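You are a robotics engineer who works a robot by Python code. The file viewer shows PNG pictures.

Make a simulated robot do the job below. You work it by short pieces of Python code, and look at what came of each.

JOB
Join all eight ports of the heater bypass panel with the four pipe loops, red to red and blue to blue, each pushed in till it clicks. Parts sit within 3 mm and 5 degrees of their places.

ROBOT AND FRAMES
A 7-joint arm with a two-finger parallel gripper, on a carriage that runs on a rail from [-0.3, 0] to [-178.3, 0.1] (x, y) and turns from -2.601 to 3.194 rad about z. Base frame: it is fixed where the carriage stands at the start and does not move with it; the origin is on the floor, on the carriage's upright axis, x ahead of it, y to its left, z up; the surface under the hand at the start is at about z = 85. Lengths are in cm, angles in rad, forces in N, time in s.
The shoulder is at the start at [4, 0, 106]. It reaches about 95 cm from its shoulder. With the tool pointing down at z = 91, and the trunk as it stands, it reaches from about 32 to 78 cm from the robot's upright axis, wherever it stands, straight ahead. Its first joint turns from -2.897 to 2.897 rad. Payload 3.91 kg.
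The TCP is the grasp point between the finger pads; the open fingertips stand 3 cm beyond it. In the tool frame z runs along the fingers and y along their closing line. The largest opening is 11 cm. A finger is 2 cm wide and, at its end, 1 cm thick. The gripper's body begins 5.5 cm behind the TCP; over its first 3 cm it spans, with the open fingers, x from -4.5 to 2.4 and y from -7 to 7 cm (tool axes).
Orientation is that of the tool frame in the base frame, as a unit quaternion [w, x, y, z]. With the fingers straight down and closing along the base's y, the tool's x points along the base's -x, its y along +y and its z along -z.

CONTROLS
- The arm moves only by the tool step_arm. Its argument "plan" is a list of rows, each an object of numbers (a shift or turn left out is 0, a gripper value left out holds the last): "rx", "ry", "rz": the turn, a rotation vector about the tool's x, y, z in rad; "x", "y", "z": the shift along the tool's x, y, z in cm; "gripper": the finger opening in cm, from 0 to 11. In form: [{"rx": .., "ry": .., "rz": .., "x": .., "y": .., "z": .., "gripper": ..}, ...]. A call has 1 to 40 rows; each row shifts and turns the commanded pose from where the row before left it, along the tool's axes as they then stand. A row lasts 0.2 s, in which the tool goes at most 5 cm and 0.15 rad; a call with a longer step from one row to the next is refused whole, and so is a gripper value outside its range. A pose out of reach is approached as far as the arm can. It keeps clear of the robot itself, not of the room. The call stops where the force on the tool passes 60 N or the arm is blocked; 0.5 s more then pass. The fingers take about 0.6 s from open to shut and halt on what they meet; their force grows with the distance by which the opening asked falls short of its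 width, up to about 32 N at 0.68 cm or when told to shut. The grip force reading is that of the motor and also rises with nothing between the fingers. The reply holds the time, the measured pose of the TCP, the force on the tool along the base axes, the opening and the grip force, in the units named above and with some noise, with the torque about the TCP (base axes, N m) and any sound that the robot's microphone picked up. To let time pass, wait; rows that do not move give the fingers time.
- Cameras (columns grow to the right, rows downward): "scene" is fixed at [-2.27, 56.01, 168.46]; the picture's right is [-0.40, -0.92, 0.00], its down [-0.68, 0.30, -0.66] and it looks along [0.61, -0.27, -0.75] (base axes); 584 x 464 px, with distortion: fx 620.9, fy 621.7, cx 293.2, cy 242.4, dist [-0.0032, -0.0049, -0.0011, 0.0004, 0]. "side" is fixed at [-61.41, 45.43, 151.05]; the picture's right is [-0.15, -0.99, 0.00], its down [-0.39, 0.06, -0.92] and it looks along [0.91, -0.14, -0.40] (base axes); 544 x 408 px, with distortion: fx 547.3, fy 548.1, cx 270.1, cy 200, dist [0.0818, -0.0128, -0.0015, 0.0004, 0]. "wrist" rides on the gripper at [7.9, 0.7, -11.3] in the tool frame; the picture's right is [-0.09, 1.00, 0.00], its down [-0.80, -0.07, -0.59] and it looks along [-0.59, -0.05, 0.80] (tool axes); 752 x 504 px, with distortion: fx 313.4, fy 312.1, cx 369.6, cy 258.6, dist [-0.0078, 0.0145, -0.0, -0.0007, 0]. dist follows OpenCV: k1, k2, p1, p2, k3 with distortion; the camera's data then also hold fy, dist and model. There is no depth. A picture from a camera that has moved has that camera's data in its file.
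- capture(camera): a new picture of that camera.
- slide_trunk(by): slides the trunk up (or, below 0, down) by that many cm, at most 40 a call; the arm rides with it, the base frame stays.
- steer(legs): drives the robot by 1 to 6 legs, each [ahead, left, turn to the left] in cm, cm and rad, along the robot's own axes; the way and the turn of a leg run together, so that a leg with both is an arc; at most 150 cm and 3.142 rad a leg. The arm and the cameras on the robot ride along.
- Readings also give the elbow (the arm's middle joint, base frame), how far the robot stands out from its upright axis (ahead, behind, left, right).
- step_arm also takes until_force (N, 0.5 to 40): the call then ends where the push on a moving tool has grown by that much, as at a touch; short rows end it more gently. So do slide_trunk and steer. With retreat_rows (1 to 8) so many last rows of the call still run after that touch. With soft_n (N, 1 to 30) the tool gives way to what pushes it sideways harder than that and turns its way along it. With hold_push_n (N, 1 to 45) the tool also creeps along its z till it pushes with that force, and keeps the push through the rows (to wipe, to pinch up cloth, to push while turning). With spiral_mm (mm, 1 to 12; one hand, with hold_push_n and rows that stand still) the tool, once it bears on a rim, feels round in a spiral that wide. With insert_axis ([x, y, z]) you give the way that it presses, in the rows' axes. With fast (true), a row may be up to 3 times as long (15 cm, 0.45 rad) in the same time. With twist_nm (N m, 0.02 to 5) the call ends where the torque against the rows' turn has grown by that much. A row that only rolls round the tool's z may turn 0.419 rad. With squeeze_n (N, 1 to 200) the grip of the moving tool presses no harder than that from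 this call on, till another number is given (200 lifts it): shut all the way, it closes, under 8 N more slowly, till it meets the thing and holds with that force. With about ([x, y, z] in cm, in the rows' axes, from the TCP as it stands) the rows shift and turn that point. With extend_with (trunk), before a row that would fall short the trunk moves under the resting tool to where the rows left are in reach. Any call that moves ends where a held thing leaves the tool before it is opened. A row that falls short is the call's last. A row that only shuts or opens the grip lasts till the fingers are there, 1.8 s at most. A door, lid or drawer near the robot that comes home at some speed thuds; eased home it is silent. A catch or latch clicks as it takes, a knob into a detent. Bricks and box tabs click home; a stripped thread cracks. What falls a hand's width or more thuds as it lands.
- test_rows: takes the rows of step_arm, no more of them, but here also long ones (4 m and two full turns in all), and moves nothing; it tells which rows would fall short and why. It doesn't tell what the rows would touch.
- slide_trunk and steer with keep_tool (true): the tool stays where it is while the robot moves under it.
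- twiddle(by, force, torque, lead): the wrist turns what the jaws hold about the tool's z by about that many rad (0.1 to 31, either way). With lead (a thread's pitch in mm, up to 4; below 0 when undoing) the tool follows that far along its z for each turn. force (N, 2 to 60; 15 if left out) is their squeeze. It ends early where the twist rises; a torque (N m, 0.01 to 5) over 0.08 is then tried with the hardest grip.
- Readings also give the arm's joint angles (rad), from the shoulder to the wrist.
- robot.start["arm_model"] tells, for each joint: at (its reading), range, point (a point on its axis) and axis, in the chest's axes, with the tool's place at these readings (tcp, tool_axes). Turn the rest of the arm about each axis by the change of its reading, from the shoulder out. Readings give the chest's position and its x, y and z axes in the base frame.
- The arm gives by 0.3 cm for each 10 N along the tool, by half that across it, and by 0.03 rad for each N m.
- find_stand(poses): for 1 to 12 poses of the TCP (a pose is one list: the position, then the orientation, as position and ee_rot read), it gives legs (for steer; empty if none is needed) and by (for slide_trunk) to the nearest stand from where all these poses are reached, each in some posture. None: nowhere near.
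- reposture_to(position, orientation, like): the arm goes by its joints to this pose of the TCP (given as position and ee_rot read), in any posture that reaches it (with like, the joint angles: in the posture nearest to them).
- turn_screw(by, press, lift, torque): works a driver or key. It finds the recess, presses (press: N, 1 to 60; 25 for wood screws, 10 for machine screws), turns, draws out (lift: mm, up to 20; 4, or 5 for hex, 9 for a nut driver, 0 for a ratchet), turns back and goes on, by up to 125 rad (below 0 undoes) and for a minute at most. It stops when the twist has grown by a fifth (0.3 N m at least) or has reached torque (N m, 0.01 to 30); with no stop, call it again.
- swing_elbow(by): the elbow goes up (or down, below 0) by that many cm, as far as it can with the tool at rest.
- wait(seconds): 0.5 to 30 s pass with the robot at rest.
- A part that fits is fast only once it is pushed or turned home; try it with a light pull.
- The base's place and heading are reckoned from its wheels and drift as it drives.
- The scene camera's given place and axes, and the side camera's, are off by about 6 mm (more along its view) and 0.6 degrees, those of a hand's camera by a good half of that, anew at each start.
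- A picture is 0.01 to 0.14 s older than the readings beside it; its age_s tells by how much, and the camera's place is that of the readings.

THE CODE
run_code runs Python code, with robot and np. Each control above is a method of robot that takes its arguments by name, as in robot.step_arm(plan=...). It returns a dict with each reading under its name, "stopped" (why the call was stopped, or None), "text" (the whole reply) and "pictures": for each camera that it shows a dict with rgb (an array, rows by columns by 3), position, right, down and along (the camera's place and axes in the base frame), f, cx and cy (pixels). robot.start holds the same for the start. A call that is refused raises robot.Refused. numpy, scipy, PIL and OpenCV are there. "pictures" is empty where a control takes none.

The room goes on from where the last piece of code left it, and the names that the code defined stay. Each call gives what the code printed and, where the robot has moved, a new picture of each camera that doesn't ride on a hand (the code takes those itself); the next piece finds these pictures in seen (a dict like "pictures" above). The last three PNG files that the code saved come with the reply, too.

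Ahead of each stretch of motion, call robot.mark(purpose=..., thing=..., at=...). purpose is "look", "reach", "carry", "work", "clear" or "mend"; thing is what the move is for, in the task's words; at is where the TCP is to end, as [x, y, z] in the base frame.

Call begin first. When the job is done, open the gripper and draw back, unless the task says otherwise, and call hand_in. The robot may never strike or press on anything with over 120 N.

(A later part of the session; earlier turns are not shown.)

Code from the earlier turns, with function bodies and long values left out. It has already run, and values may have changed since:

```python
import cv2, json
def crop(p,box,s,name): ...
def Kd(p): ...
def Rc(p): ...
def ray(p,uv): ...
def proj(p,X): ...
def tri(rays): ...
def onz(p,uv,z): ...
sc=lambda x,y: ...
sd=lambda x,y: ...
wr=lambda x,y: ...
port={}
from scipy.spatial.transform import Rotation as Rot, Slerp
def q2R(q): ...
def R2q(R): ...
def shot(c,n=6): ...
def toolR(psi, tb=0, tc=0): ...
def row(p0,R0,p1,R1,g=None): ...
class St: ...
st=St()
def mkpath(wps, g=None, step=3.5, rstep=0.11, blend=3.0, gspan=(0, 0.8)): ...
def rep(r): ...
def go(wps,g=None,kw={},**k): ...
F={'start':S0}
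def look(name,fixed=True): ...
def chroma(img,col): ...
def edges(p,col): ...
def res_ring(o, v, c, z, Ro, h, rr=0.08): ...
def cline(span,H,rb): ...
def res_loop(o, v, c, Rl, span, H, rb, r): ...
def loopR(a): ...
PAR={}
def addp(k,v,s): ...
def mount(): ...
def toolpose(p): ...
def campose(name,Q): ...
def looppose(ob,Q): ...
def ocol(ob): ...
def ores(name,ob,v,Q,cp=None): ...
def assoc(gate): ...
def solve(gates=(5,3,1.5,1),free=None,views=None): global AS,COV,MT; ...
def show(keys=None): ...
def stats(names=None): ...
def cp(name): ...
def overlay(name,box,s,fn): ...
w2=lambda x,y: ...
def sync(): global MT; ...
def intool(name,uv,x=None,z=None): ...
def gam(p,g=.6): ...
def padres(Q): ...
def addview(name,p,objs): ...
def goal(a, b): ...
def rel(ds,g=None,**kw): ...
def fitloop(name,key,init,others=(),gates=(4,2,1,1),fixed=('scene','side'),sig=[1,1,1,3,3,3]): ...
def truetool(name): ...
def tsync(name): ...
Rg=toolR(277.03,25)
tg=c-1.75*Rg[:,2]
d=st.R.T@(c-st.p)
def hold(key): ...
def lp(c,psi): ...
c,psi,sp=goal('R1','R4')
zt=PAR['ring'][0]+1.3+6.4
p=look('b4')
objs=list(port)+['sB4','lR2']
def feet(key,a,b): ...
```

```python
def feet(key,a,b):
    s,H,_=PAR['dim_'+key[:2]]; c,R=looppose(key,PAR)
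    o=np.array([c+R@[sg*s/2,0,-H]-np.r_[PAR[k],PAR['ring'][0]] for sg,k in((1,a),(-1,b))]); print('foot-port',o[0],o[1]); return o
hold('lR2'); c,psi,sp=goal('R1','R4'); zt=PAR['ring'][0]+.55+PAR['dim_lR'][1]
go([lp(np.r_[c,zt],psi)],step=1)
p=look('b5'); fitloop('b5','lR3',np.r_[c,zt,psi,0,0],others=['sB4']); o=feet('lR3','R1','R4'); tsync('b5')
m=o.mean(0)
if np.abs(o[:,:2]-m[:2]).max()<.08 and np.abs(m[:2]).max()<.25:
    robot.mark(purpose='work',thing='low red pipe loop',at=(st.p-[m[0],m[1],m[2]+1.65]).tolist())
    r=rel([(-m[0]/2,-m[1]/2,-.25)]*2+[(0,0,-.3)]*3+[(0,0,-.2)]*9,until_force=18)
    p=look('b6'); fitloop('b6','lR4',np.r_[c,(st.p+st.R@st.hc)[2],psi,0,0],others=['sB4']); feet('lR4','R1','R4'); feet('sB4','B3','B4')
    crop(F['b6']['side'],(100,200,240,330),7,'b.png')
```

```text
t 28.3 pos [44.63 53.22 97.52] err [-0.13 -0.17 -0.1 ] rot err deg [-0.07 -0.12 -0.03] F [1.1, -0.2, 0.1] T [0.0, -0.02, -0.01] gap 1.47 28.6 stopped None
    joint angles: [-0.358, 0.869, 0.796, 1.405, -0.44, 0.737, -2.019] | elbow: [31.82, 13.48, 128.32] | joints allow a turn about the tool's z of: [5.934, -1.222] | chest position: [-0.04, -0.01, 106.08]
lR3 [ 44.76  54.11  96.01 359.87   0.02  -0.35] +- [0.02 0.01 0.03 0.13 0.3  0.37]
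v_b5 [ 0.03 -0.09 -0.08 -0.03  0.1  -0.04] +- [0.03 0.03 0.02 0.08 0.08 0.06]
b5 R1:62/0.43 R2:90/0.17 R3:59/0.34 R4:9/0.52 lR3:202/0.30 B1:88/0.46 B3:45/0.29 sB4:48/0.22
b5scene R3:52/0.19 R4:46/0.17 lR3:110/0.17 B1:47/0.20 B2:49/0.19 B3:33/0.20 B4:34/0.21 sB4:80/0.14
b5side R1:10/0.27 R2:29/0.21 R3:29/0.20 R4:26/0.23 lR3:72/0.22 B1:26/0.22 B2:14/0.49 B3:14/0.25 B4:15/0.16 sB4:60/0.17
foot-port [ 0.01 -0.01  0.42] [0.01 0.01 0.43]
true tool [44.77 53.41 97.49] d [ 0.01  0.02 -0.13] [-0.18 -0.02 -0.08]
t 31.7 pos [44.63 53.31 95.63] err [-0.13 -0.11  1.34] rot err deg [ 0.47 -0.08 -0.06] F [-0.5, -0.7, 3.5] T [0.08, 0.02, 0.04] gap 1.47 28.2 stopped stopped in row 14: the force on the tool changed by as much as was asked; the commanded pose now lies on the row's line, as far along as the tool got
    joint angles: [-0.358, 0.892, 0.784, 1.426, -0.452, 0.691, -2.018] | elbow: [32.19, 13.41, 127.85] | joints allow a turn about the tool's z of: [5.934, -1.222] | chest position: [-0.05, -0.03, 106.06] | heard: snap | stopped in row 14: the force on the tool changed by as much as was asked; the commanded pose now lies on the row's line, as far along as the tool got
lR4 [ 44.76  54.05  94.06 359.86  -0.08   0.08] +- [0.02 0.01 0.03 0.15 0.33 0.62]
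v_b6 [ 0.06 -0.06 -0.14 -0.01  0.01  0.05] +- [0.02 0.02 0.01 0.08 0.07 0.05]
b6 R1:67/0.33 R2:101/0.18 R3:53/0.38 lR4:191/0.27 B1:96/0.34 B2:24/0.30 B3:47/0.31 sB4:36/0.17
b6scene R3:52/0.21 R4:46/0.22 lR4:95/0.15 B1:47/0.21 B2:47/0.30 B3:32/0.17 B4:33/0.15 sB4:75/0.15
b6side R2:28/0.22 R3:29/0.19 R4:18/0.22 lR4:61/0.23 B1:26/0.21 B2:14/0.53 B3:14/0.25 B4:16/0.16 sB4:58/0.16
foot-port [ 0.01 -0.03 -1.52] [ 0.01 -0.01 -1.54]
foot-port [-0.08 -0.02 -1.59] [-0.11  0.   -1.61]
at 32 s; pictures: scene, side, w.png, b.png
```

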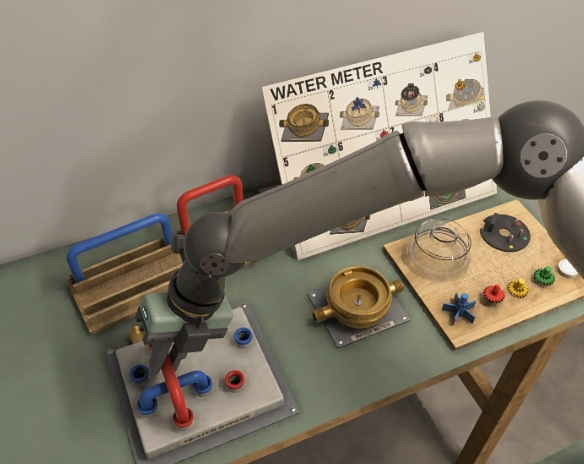

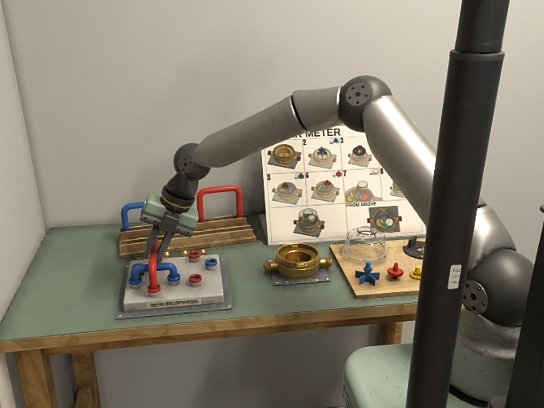

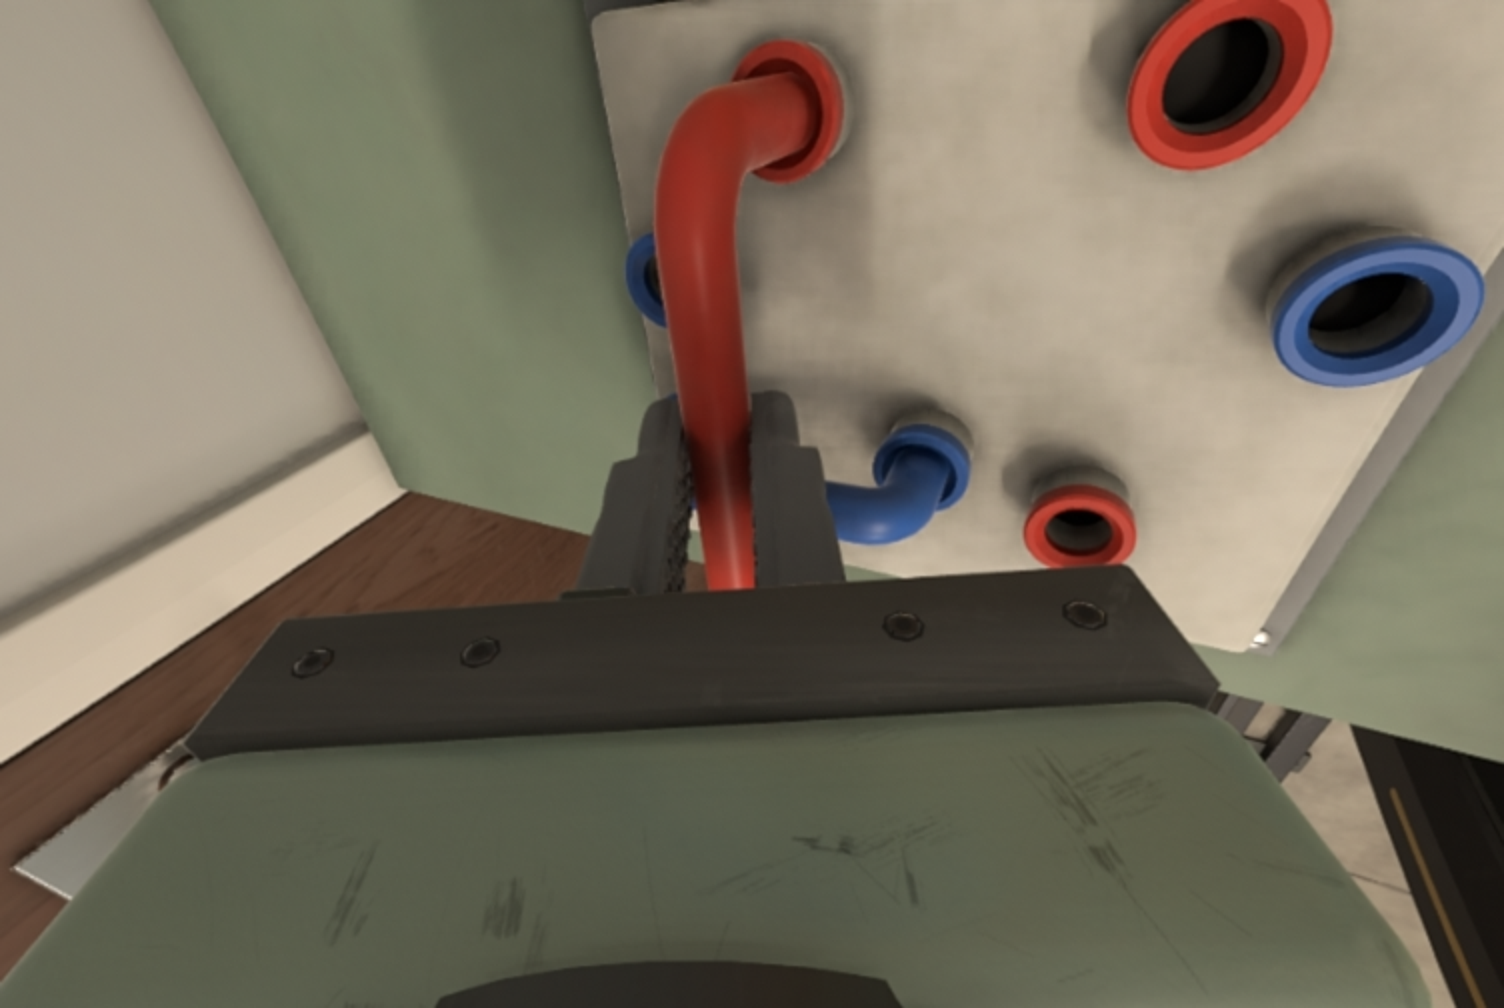

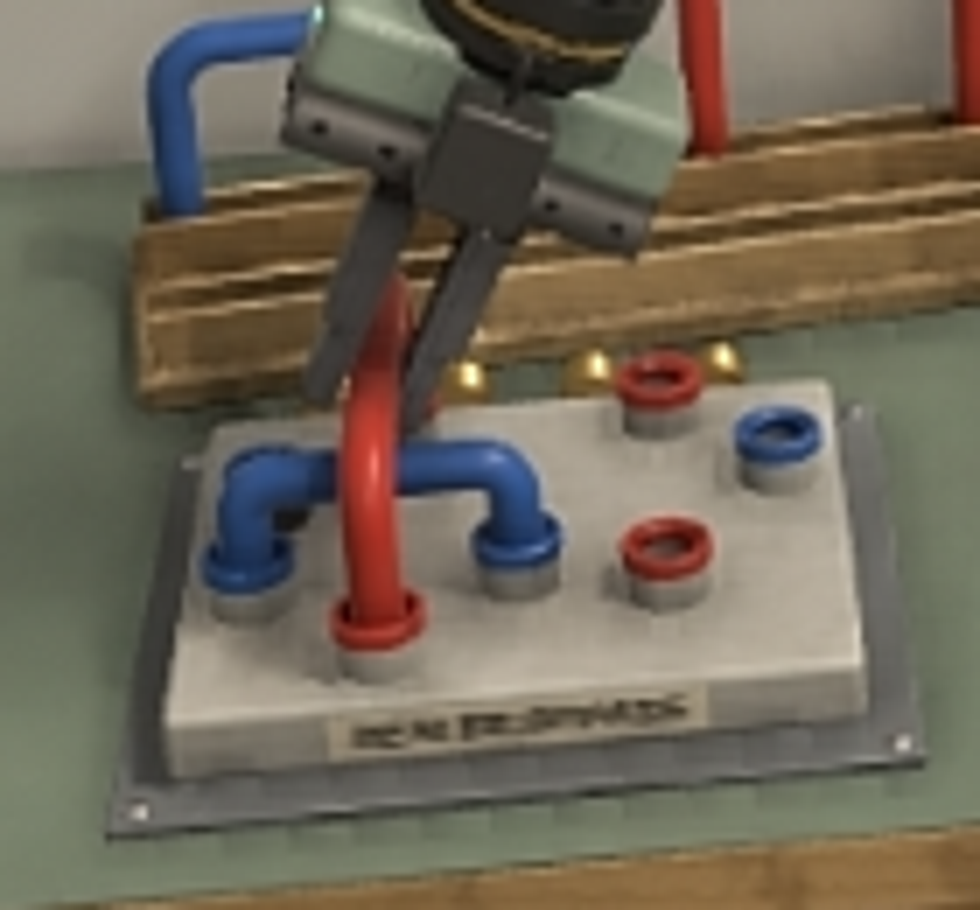

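```python
r=rel([(0,0,.16)]*3+[(0,0,0)]*2)
c=PAR['bB0'][:3].copy(); print(PAR['bB0'],PAR['tR0'])
for tb in (40,42,44,46,48):
    Rg=toolR(277.05,tb); tg=c-1.6*Rg[:,2]
    rows,_=mkpath([(st.p-5*st.R[:,2],st.R),(tg-8*Rg[:,2],Rg),(tg,Rg),(tg+[0,0,4],Rg)],step=3,rstep=.12,blend=.1)
    print(tb,len(rows),np.linalg.norm(tg-20.5*Rg[:,2]-[4,0,106]),robot.test_rows(plan=rows)['text'][:200])
```

```text
t 33.4 pos [44.61 53.15 95.98] err [-0.02 -0.16 -0.13] rot err deg [ 0.    0.03 -0.04] F [-0.6, 0.0, -0.7] T [0.02, -0.02, 0.0] gap 1.47 28.2 stopped None
    mean force: [-0.06, -0.41, -2.31] | joint angles: [-0.36, 0.888, 0.785, 1.419, -0.45, 0.709, -2.016] | elbow: [32.13, 13.59, 127.97] | joints allow a turn about the tool's z of: [5.934, -1.222] | chest position: [-0.04, -0.02, 106.08] | heard: pop
[ 70.36  54.55  94.37 277.02  -0.01  -1.41] [ 72.28  38.09  96.55 277.08   0.    -0.06]
40 19 74.48445680450317 would fall short: row 19 (row 19: the arm is stretched; short by 1.5 cm and 0.0 rad; the last pose is in reach with the trunk moved by 5.0 cm; with extend_with the robot looks for a place from which t
42 19 73.99479739829225 every row is in reach
44 20 73.52282474071839 every row is in reach
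46 20 73.06946201695737 every row is in reach
48 20 72.63561507573955 every row is in reach
at 33 s; pictures: scene, side
```

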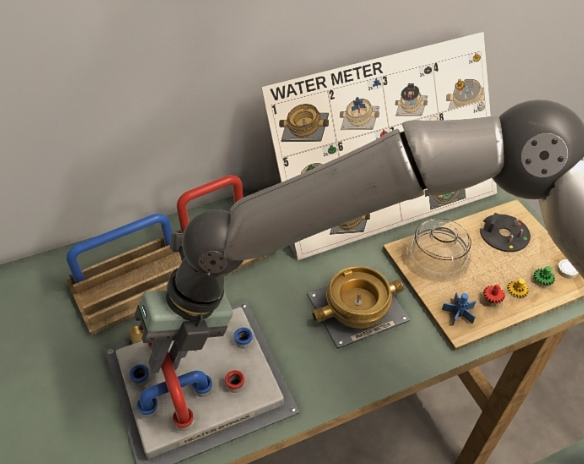

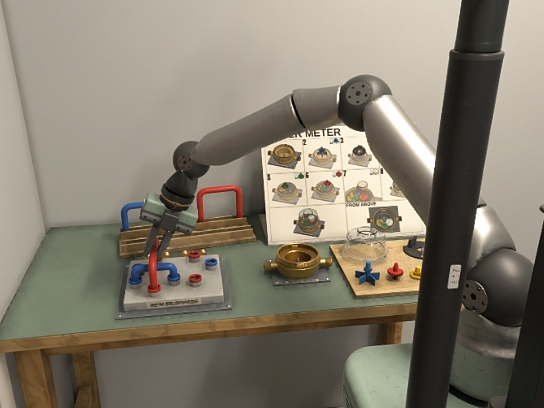

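```python
c,psi,sp=goal('R1','R4')
p=look('b7'); fitloop('b7','lR5',PAR['lR4']+[0,0,.35,0,0,0],others=['sB4']); o=feet('lR5','R1','R4'); tsync('b7'); hold('lR5'); print(st.hc)
zt=PAR['ring'][0]+.4+PAR['dim_lR'][1]
robot.mark(purpose='mend',thing='low red pipe loop',at=lp(np.r_[c,zt],psi)[0].tolist())
go([lp(np.r_[c,zt],psi)],step=.7)
p=look('b8'); fitloop('b8','lR6',np.r_[c,zt,psi,0,0],others=['sB4']); o=feet('lR6','R1','R4'); tsync('b8')
crop(F['b8']['side'],(100,200,240,330),7,'b.png')
```

```text
lR5 [ 44.75  53.99  94.43 359.78   0.01   0.23] +- [0.02 0.01 0.03 0.15 0.33 0.54]
v_b7 [-0.   -0.11  0.02 -0.08 -0.03  0.01] +- [0.02 0.02 0.01 0.07 0.07 0.05]
b7 R1:67/0.32 R2:98/0.18 R3:63/0.30 lR5:188/0.26 B1:98/0.43 B2:22/0.22 B3:47/0.29 sB4:37/0.17
b7scene R3:52/0.20 R4:46/0.17 lR5:97/0.18 B1:47/0.20 B2:47/0.28 B3:32/0.20 B4:33/0.17 sB4:75/0.14
b7side R2:28/0.21 R3:29/0.18 R4:17/0.24 lR5:73/0.25 B1:26/0.22 B2:14/0.72 B3:14/0.23 B4:16/0.12 sB4:57/0.15
foot-port [-0.01 -0.08 -1.15] [-0.01 -0.04 -1.15]
true tool [44.75 53.27 95.94] d [ 0.12 -0.04 -0.17] [ 0.02  0.19 -0.04]
[ 0.01 -0.03  1.67]
t 35.3 pos [44.77 53.46 97.56] err [0.01 0.1  0.07] rot err deg [ 0.21 -0.12 -0.27] F [0.5, 0.5, 0.3] T [0.0, 0.0, 0.0] gap 1.47 28.3 stopped None
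    joint angles: [-0.36, 0.873, 0.798, 1.396, -0.44, 0.745, -2.019] | elbow: [31.97, 13.36, 128.18] | joints allow a turn about the tool's z of: [5.934, -1.222] | chest position: [-0.04, -0.02, 106.08]
lR6 [ 44.89  54.14  96.11 359.92   0.16   0.5 ] +- [0.02 0.01 0.03 0.13 0.29 0.35]
v_b8 [-0.09 -0.05 -0.06 -0.07 -0.07  0.03] +- [0.03 0.03 0.02 0.08 0.08 0.06]
b8 R1:62/0.32 R2:92/0.19 R3:58/0.33 R4:10/0.49 lR6:195/0.28 B1:93/0.38 B3:44/0.33 sB4:49/0.18
b8scene R3:52/0.20 R4:41/0.17 lR6:111/0.14 B1:47/0.20 B2:49/0.19 B3:33/0.21 B4:34/0.22 sB4:81/0.15
b8side R1:11/0.25 R2:28/0.21 R3:29/0.21 R4:25/0.24 lR6:73/0.25 B1:26/0.23 B2:14/0.43 B3:14/0.25 B4:15/0.15 sB4:60/0.18
foot-port [0.11 0.12 0.5 ] [0.11 0.12 0.54]
true tool [44.88 53.45 97.57] d [0.12 0.09 0.08] [ 0.21 -0.03 -0.16]
at 35 s; pictures: scene, side, w.png, b.png
```

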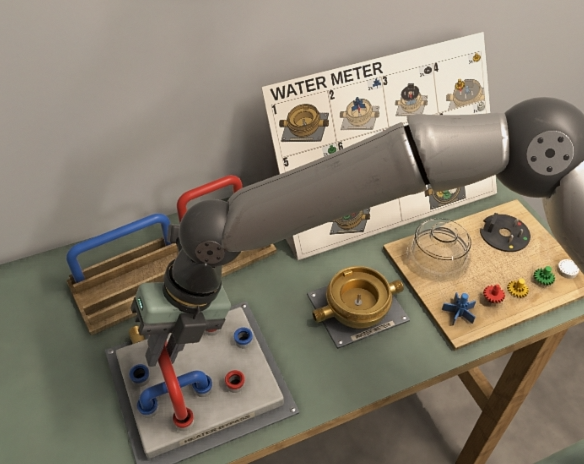

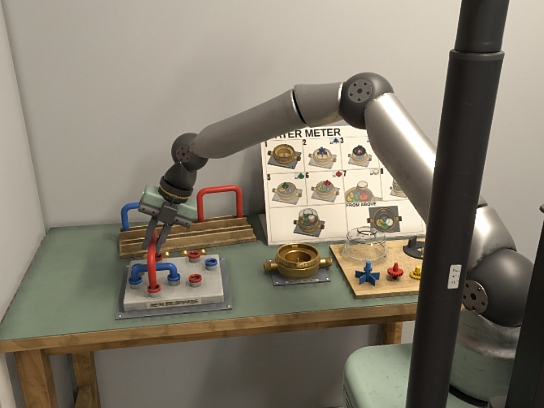

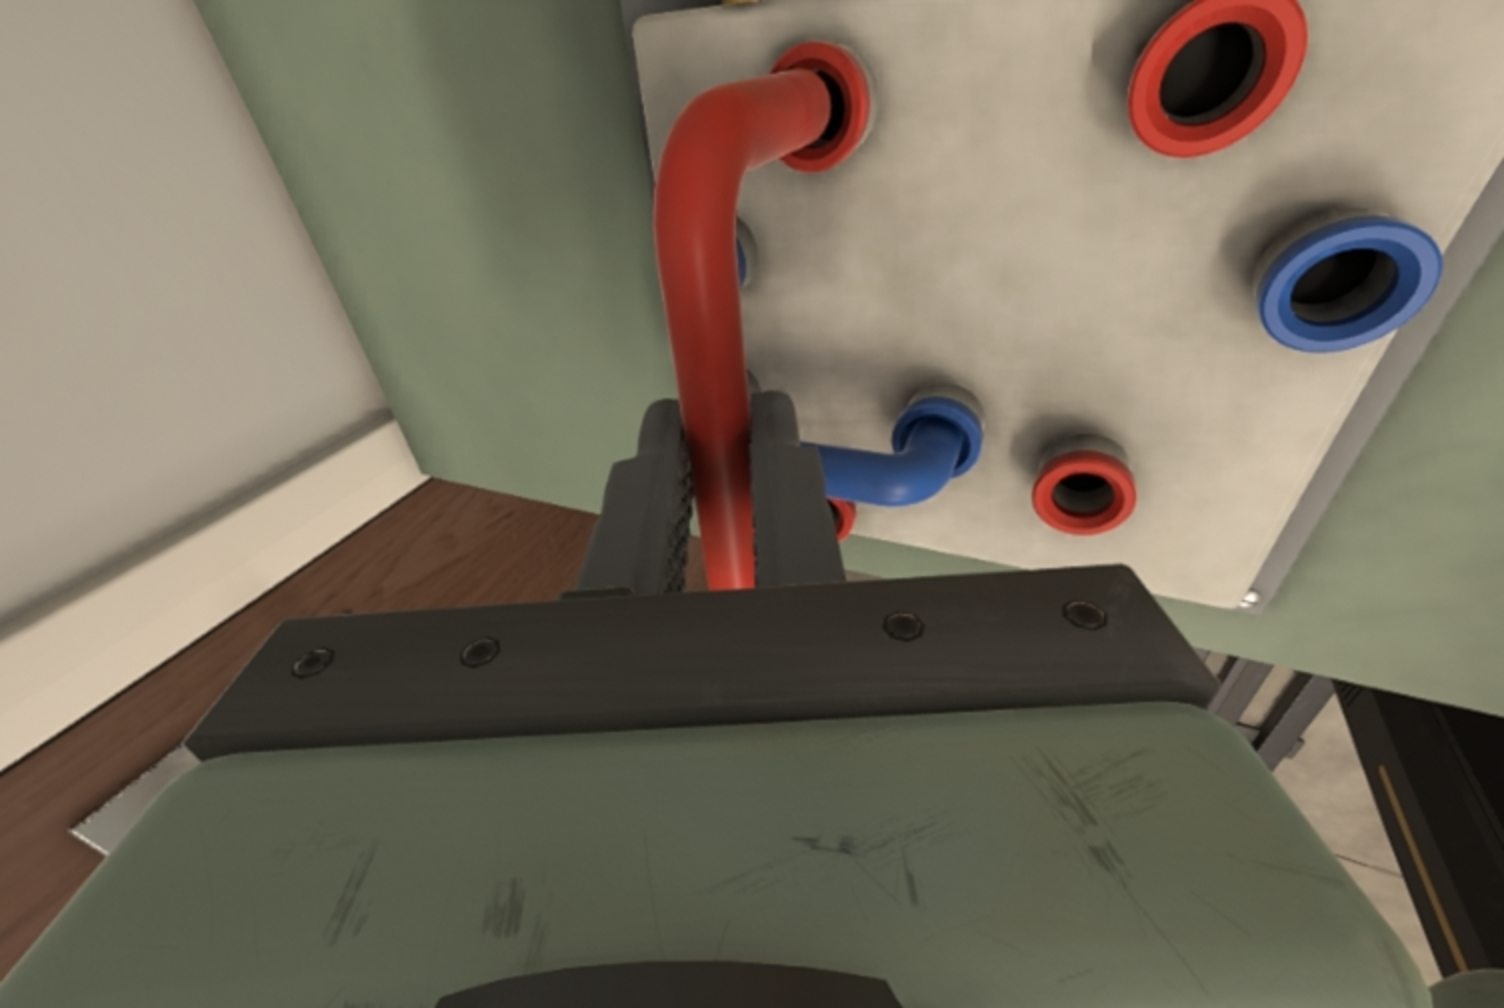

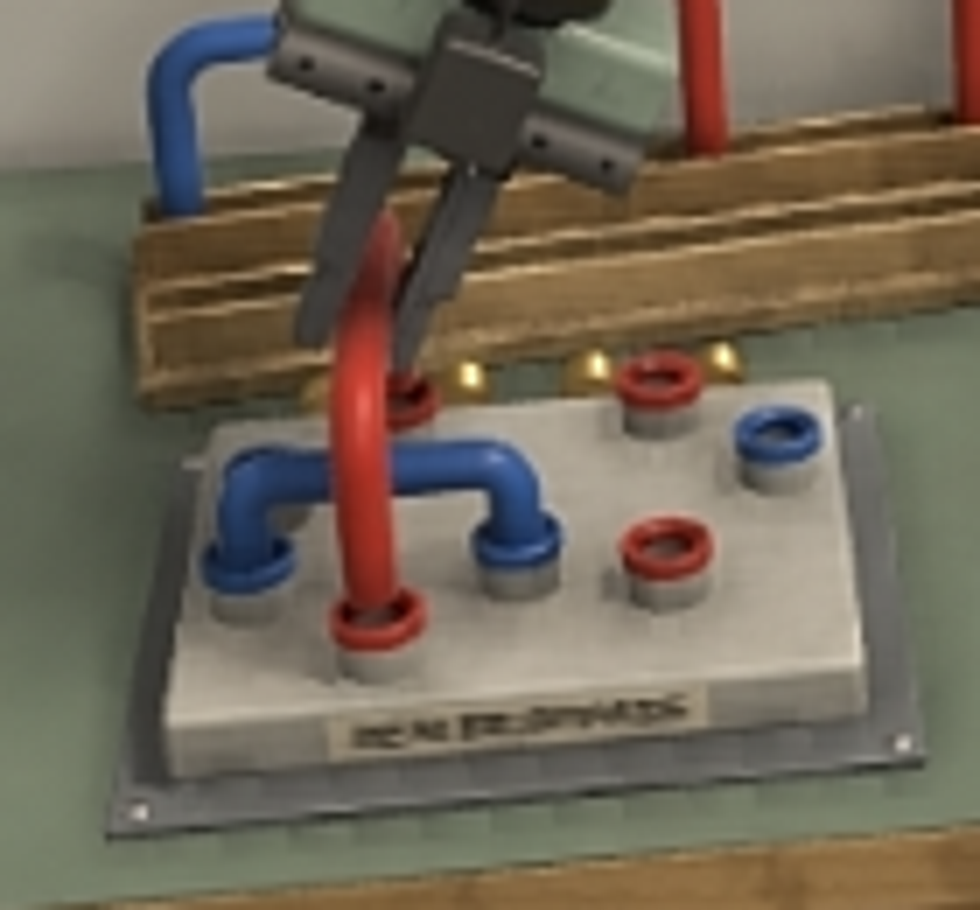

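```python
m=o.mean(0)
robot.mark(purpose='work',thing='low red pipe loop',at=(st.p-[m[0],m[1],m[2]+1.55]).tolist())
r=rel([(-m[0]*.4,-m[1]*.35,-.25)]*2+[(0,0,-.35)]*3+[(0,0,-.22)]*10,until_force=22)
p=look('b9'); fitloop('b9','lR7',PAR['lR4'],others=['sB4']); feet('lR7','R1','R4')
if 'snap' in r['text'] and r['stopped']:
    r=rel([(0,0,.12)]*3+[(0,0,0)]*2)
    p=look('b10'); fitloop('b10','lR8',PAR['lR4'],others=['sB4']); feet('lR8','R1','R4')
```

```text
t 38.6 pos [44.6  53.33 95.55] err [-0.19 -0.04  1.73] rot err deg [ 0.47 -0.06 -0.23] F [-0.1, -0.4, 1.3] T [0.11, -0.01, 0.02] gap 1.47 28.4 stopped stopped in row 14: the force on the tool changed by as much as was asked; the commanded pose now lies on the row's line, as far along as the tool got
    joint angles: [-0.358, 0.892, 0.785, 1.424, -0.456, 0.693, -2.014] | elbow: [32.04, 13.75, 127.9] | joints allow a turn about the tool's z of: [5.934, -1.222] | chest position: [-0.05, -0.03, 106.06] | heard: snap | stopped in row 14: the force on the tool changed by as much as was asked; the commanded pose now lies on the row's line, as far along as the tool got
lR7 [ 44.77  54.05  94.07 359.8   -0.07  -0.01] +- [0.02 0.01 0.03 0.15 0.34 0.63]
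v_b9 [ 0.05 -0.01 -0.05 -0.11  0.02  0.01] +- [0.02 0.02 0.01 0.08 0.07 0.05]
b9 R1:67/0.29 R2:101/0.15 R3:51/0.40 lR7:187/0.25 B1:99/0.40 B2:25/0.27 B3:48/0.35 sB4:37/0.21
b9scene R3:52/0.20 R4:45/0.20 lR7:95/0.14 B1:47/0.20 B2:47/0.29 B3:32/0.18 B4:33/0.16 sB4:75/0.16
b9side R2:28/0.20 R3:29/0.19 R4:17/0.23 lR7:60/0.20 B1:26/0.22 B2:14/0.53 B3:14/0.22 B4:16/0.16 sB4:58/0.17
foot-port [ 0.02 -0.05 -1.51] [ 0.02 -0.01 -1.53]
t 39.6 pos [44.6  53.34 95.56] err [ 0.    0.01 -0.35] rot err deg [ 0.    0.02 -0.09] F [2.0, -2.8, -5.3] T [0.1, -0.04, 0.03] gap 1.47 28.3 stopped None
    mean force: [2.69, -1.4, -4.91] | joint angles: [-0.361, 0.892, 0.784, 1.421, -0.454, 0.702, -2.012] | elbow: [32.44, 13.48, 127.84] | joints allow a turn about the tool's z of: [5.934, -1.222] | chest position: [-0.01, -0.01, 106.07]
lR8 [ 44.77  54.05  94.06 359.83  -0.01   0.04] +- [0.02 0.01 0.03 0.15 0.34 0.62]
v_b10 [ 0.06 -0.03 -0.   -0.07  0.01  0.05] +- [0.02 0.02 0.01 0.07 0.07 0.05]
b10 R1:69/0.32 R2:100/0.15 R3:56/0.44 lR8:189/0.26 B1:102/0.43 B2:25/0.23 B3:48/0.35 sB4:37/0.17
b10scene R3:52/0.21 R4:46/0.18 lR8:94/0.15 B1:47/0.21 B2:47/0.29 B3:32/0.19 B4:33/0.16 sB4:76/0.14
b10side R2:28/0.20 R3:29/0.19 R4:17/0.22 lR8:63/0.22 B1:26/0.23 B2:14/0.53 B3:14/0.22 B4:16/0.14 sB4:58/0.16
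foot-port [ 0.02 -0.03 -1.52] [ 0.01 -0.01 -1.52]
at 40 s; pictures: scene, side, w.png
```

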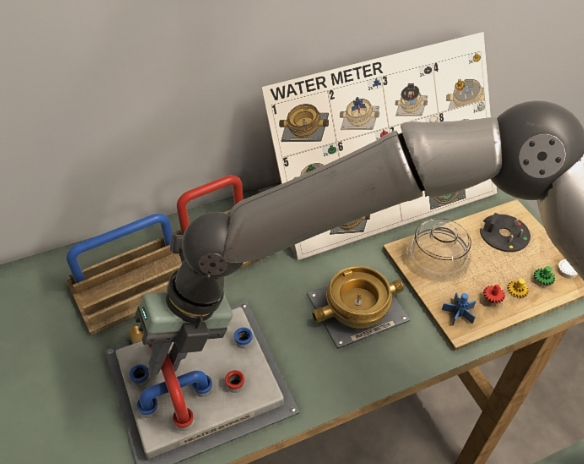

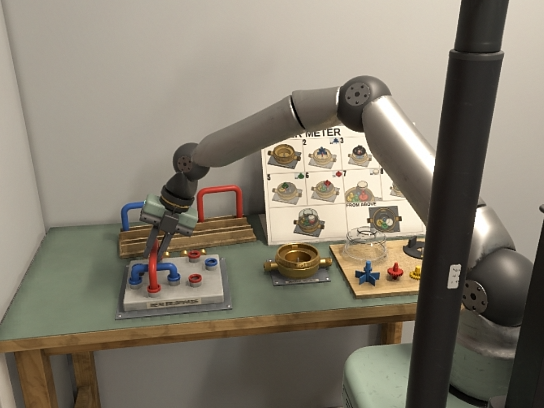

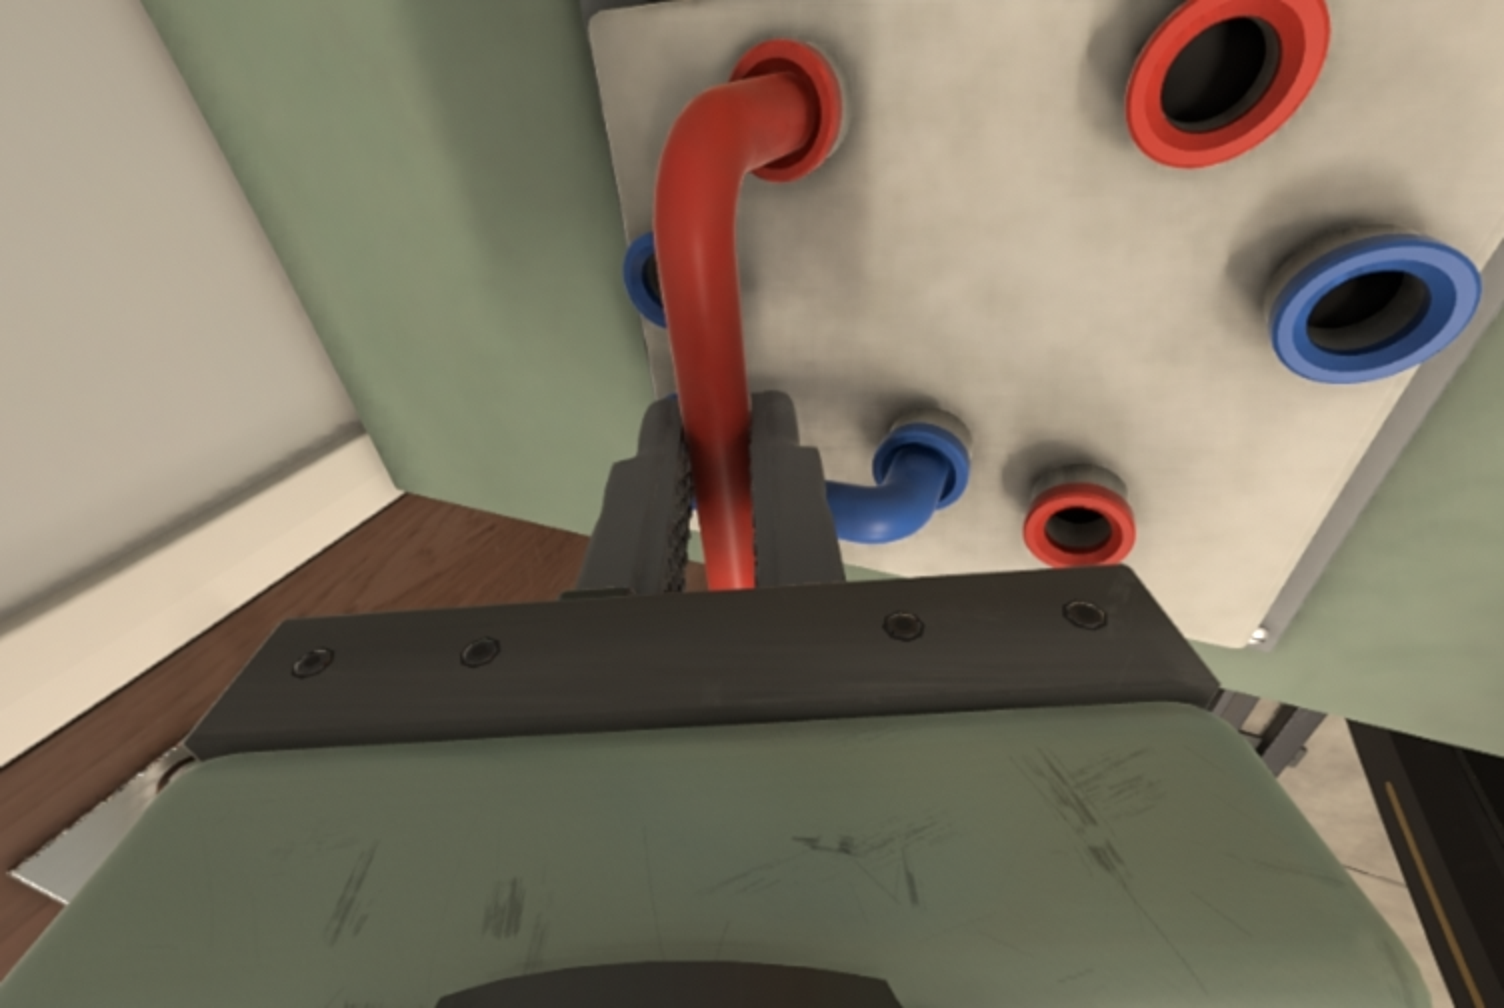

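```python
r=rel([(0,0,.15)]+[(0,0,0)]*2)
```

```text
t 40.3 pos [44.6  53.35 95.56] err [ 0.    0.02 -0.5 ] rot err deg [ 0.    0.02 -0.09] F [3.1, -2.7, -7.0] T [0.06, -0.08, 0.0] gap 1.47 28.3 stopped None
    mean force: [2.21, -1.48, -6.63] | joint angles: [-0.363, 0.892, 0.784, 1.419, -0.456, 0.703, -2.012] | elbow: [32.44, 13.48, 127.84] | joints allow a turn about the tool's z of: [5.934, -1.222] | chest position: [-0.0, 0.0, 106.07]
at 40 s; pictures: scene, side
```

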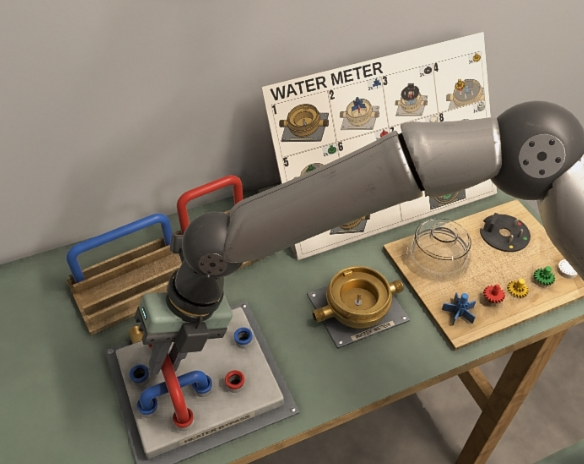

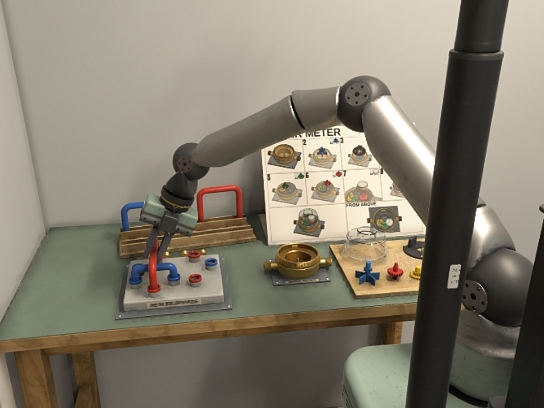

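```python
robot.mark(purpose='clear',thing='low red pipe loop',at=(st.p-5*st.R[:,2]).tolist())
rel([(0,0,-.3)],g=3.4); rel([(0,0,0)],g=3.4) if st.last['finger_gap']<2.8 else None
c=PAR['bB0'][:3].copy(); Rg=toolR(277.05,45); tg=c-1.55*Rg[:,2]
robot.mark(purpose='reach',thing='big blue pipe loop',at=tg.tolist())
go([(st.p-6*st.R[:,2],st.R),(tg-8*Rg[:,2],Rg),(tg-3.5*Rg[:,2],Rg)],step=3,rstep=.125,blend=2.5)
p=look('c1')
addview('c1',p,list(port)+['lR8','bB0','tR0']); addview('c1side',F['c1']['side'],list(port)+['sB4','lR8']); addview('c1scene',F['c1']['scene'],list(port)+['sB4','lR8'])
solve((4,2,1,1)); show(['wrist','ring','bB0','tR0','dim_bB','sB4','lR8','v_c1']); stats(['c1','c1side','c1scene'])
tsync('c1'); print('loop in tool',st.R.T@(PAR['bB0'][:3]-st.p))
overlay('c1',(0,0,752,504),2,'w.png')
```

```text
t 41.1 pos [44.53 53.33 95.61] err [-0.07  0.   -0.15] rot err deg [ 0.    0.02 -0.09] F [-0.6, -0.3, -0.2] T [-0.02, 0.0, 0.01] gap 3.36 0.1 stopped None
    joint angles: [-0.361, 0.89, 0.784, 1.421, -0.454, 0.703, -2.012] | elbow: [32.26, 13.71, 127.92] | joints allow a turn about the tool's z of: [5.934, -1.222] | chest position: [-0.04, -0.02, 106.08]
t 45.0 pos [66.93 54.16 97.76] err [ 0.11  0.05 -0.18] rot err deg [-0.12  0.    0.45] F [-0.6, 0.2, -0.6] T [0.03, 0.03, -0.01] gap 3.36 0.1 stopped None
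    joint angles: [-0.869, 1.124, -0.131, 0.745, -0.572, 0.735, -0.527] | elbow: [27.45, 27.02, 118.93] | joints allow a turn about the tool's z of: [4.014, -2.618] | chest position: [-0.05, -0.02, 106.08]
wrist [ 0.34  0.12 -0.2  -0.22  0.4   0.05] +- [0.02 0.03 0.05 0.05 0.05 0.05]
ring [89.5   1.4   0.56] +- [0.06 0.   0.01]
bB0 [ 70.31  54.52  94.47 277.04   0.01  -1.68] +- [0.04 0.04 0.06 0.11 0.05 0.73]
tR0 [ 72.23  38.08  96.66 277.08  -0.    -0.09] +- [0.06 0.04 0.07 0.24 0.05 0.51]
dim_bB [16.08  8.5   1.85] +- [0.03 0.5  0.02]
sB4 [ 42.01  54.06  91.96 270.17  -0.17  -1.1 ] +- [0.02 0.03 0.06 0.13 0.21 0.47]
lR8 [ 44.74  54.03  94.14 359.98   0.29   0.07] +- [0.03 0.03 0.06 0.12 0.25 0.43]
v_c1 [ 0.07  0.01 -0.02  0.   -0.01  0.12] +- [0.04 0.04 0.04 0.1  0.09 0.08]
c1 bB0:286/0.18
c1side R1:7/0.15 R2:29/0.19 R3:29/0.19 R4:20/0.19 lR8:93/0.18 B1:26/0.20 B2:14/0.43 B3:14/0.25 B4:16/0.15 sB4:59/0.15
c1scene R1:29/0.28 R2:48/0.23 R3:52/0.18 R4:45/0.20 lR8:147/0.15 B1:47/0.18 B2:48/0.22 B3:32/0.22 B4:33/0.16 sB4:75/0.07
true tool [66.89 54.24 97.69] d [ 0.07  0.13 -0.24] [-0.26  0.14  0.32]
loop in tool [ 0.15 -0.16  4.7 ]
at 45 s; pictures: scene, side, w.png
```

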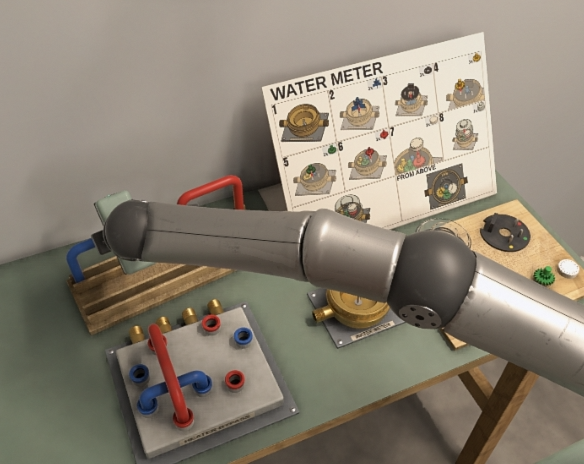

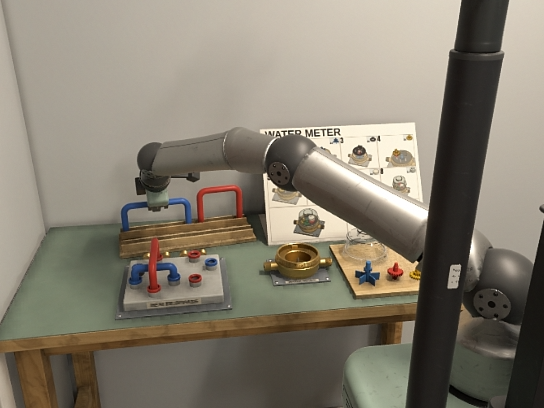

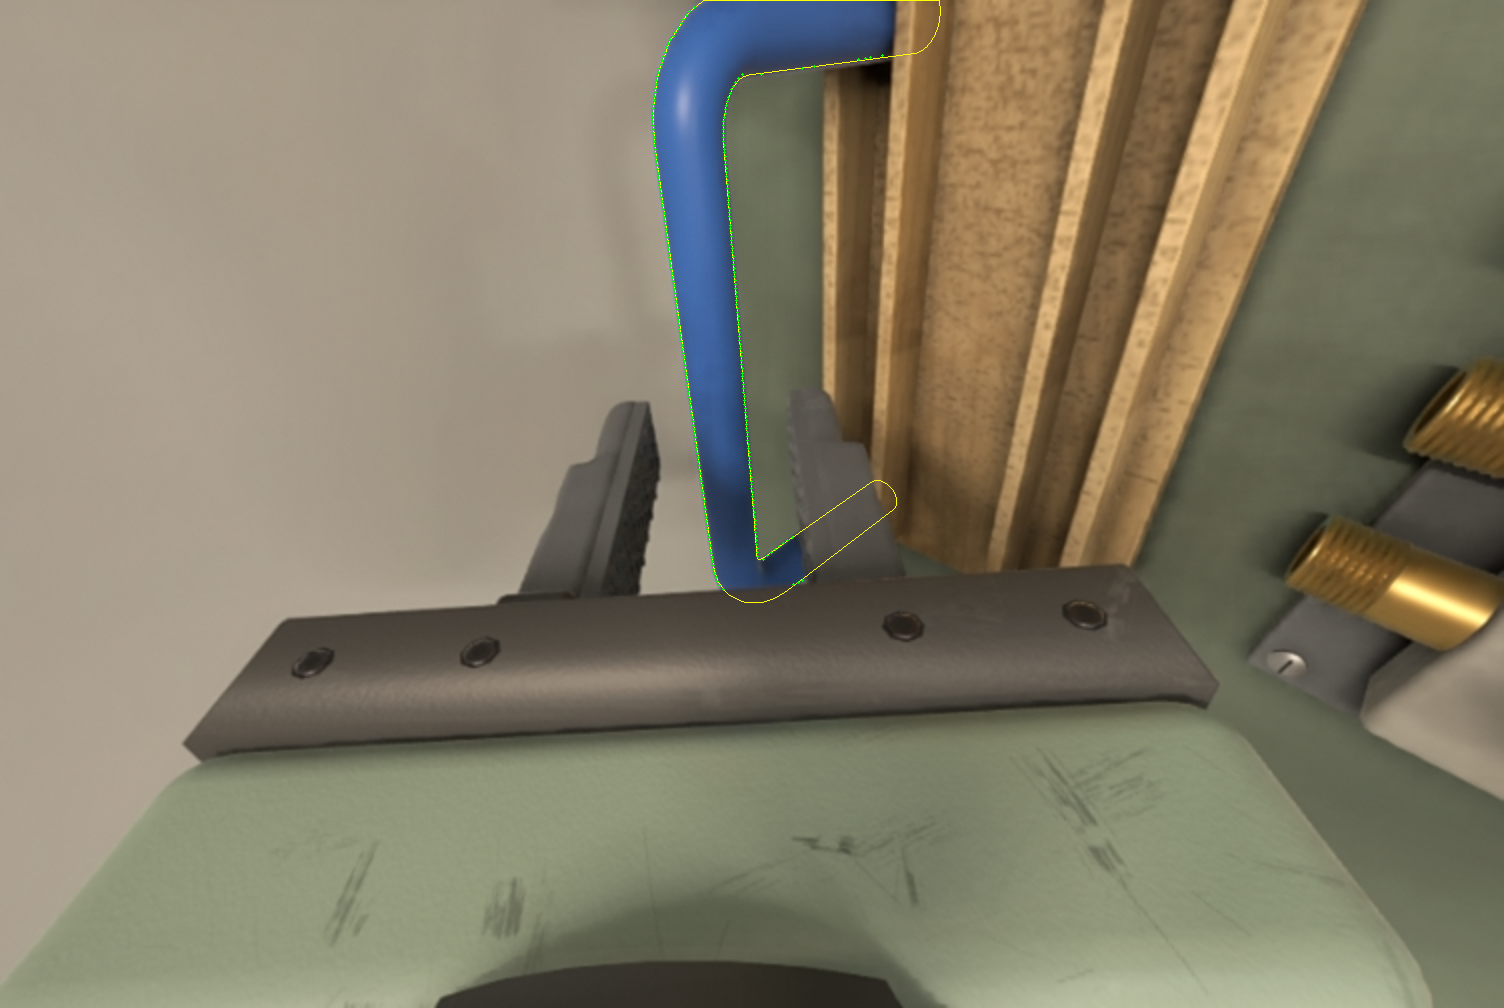

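```python
c=PAR['bB0'][:3].copy(); Rg=toolR(277.05,45); tg=c-1.55*Rg[:,2]
go([(tg,Rg)],g=3.0,step=1.5)
p=look('c2',fixed=False); addview('c2',p,list(port)+['bB0']); solve((4,1.5,1),free=['v_c2'],views=['c2']); tsync('c2')
d=st.R.T@(c-st.p); print('loop in tool',d)
if abs(d[1])<.3 and d[2]<2.1:
    dd=np.array([0,d[1] if abs(d[1])>.07 else 0,0])
    r=robot.step_arm(plan=[dict(y=float(dd[1]),gripper=2.3),dict(gripper=1.6),dict(gripper=0)]); st.g=0; st.p=st.p+st.R@dd; rep(r)
    p=look('c3'); fitloop('c3','bB1',PAR['bB0'],others=['sB4','lR8'],sig=[.3,.3,.3,1,.5,1.5]); tsync('c3'); print('loop in tool',st.R.T@(PAR['bB1'][:3]-st.p))
    overlay('c3',(0,0,752,504),2,'w.png')
```

```text
t 46.2 pos [69.11 54.29 95.76] err [-0.11 -0.09  0.19] rot err deg [ 0.21 -0.2  -0.13] F [-0.9, -0.7, 0.4] T [-0.01, 0.01, 0.03] gap 3.06 0.2 stopped None
    joint angles: [-0.833, 1.234, -0.108, 0.578, -0.553, 0.773, -0.569] | elbow: [29.22, 26.91, 115.06] | joints allow a turn about the tool's z of: [3.84, -2.443] | chest position: [-0.05, -0.02, 106.08]
true tool [69.08 54.34 95.73] d [-0.14 -0.05  0.16] [ 0.17 -0.11 -0.16]
loop in tool [-0.03  0.02  1.77]
t 47.4 pos [69.13 54.3  95.75] err [ 0.05 -0.04  0.02] rot err deg [ 0.05 -0.1   0.04] F [-0.4, -0.2, 0.1] T [-0.01, 0.01, 0.0] gap 1.46 28.4 stopped None
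    mean force: [0.03, -0.33, -0.13] | joint angles: [-0.833, 1.234, -0.108, 0.578, -0.553, 0.773, -0.571] | elbow: [29.22, 26.91, 115.06] | joints allow a turn about the tool's z of: [3.84, -2.443] | chest position: [-0.04, -0.02, 106.08]
bB1 [ 70.4   54.55  94.47 277.07  -0.07  -1.64] +- [0.05 0.02 0.04 0.28 0.22 0.83]
v_c3 [ 0.05 -0.   -0.02  0.01  0.09 -0.03] +- [0.03 0.04 0.04 0.11 0.1  0.11]
c3 bB1:223/0.29
c3scene R1:29/0.27 R2:48/0.23 R3:52/0.15 R4:45/0.21 lR8:146/0.14 B1:47/0.18 B2:48/0.27 B3:32/0.19 B4:33/0.16 sB4:76/0.10 bB1:92/0.14
c3side R1:7/0.17 R2:29/0.19 R3:29/0.17 R4:19/0.18 lR8:94/0.16 B1:26/0.19 B2:14/0.51 B3:14/0.23 B4:16/0.16 sB4:58/0.17 bB1:151/0.15
true tool [69.12 54.34 95.71] d [ 0.04  0.01 -0.02] [-0.07 -0.02  0.06]
loop in tool [-0.05 -0.03  1.79]
at 47 s; pictures: scene, side, w.png
```

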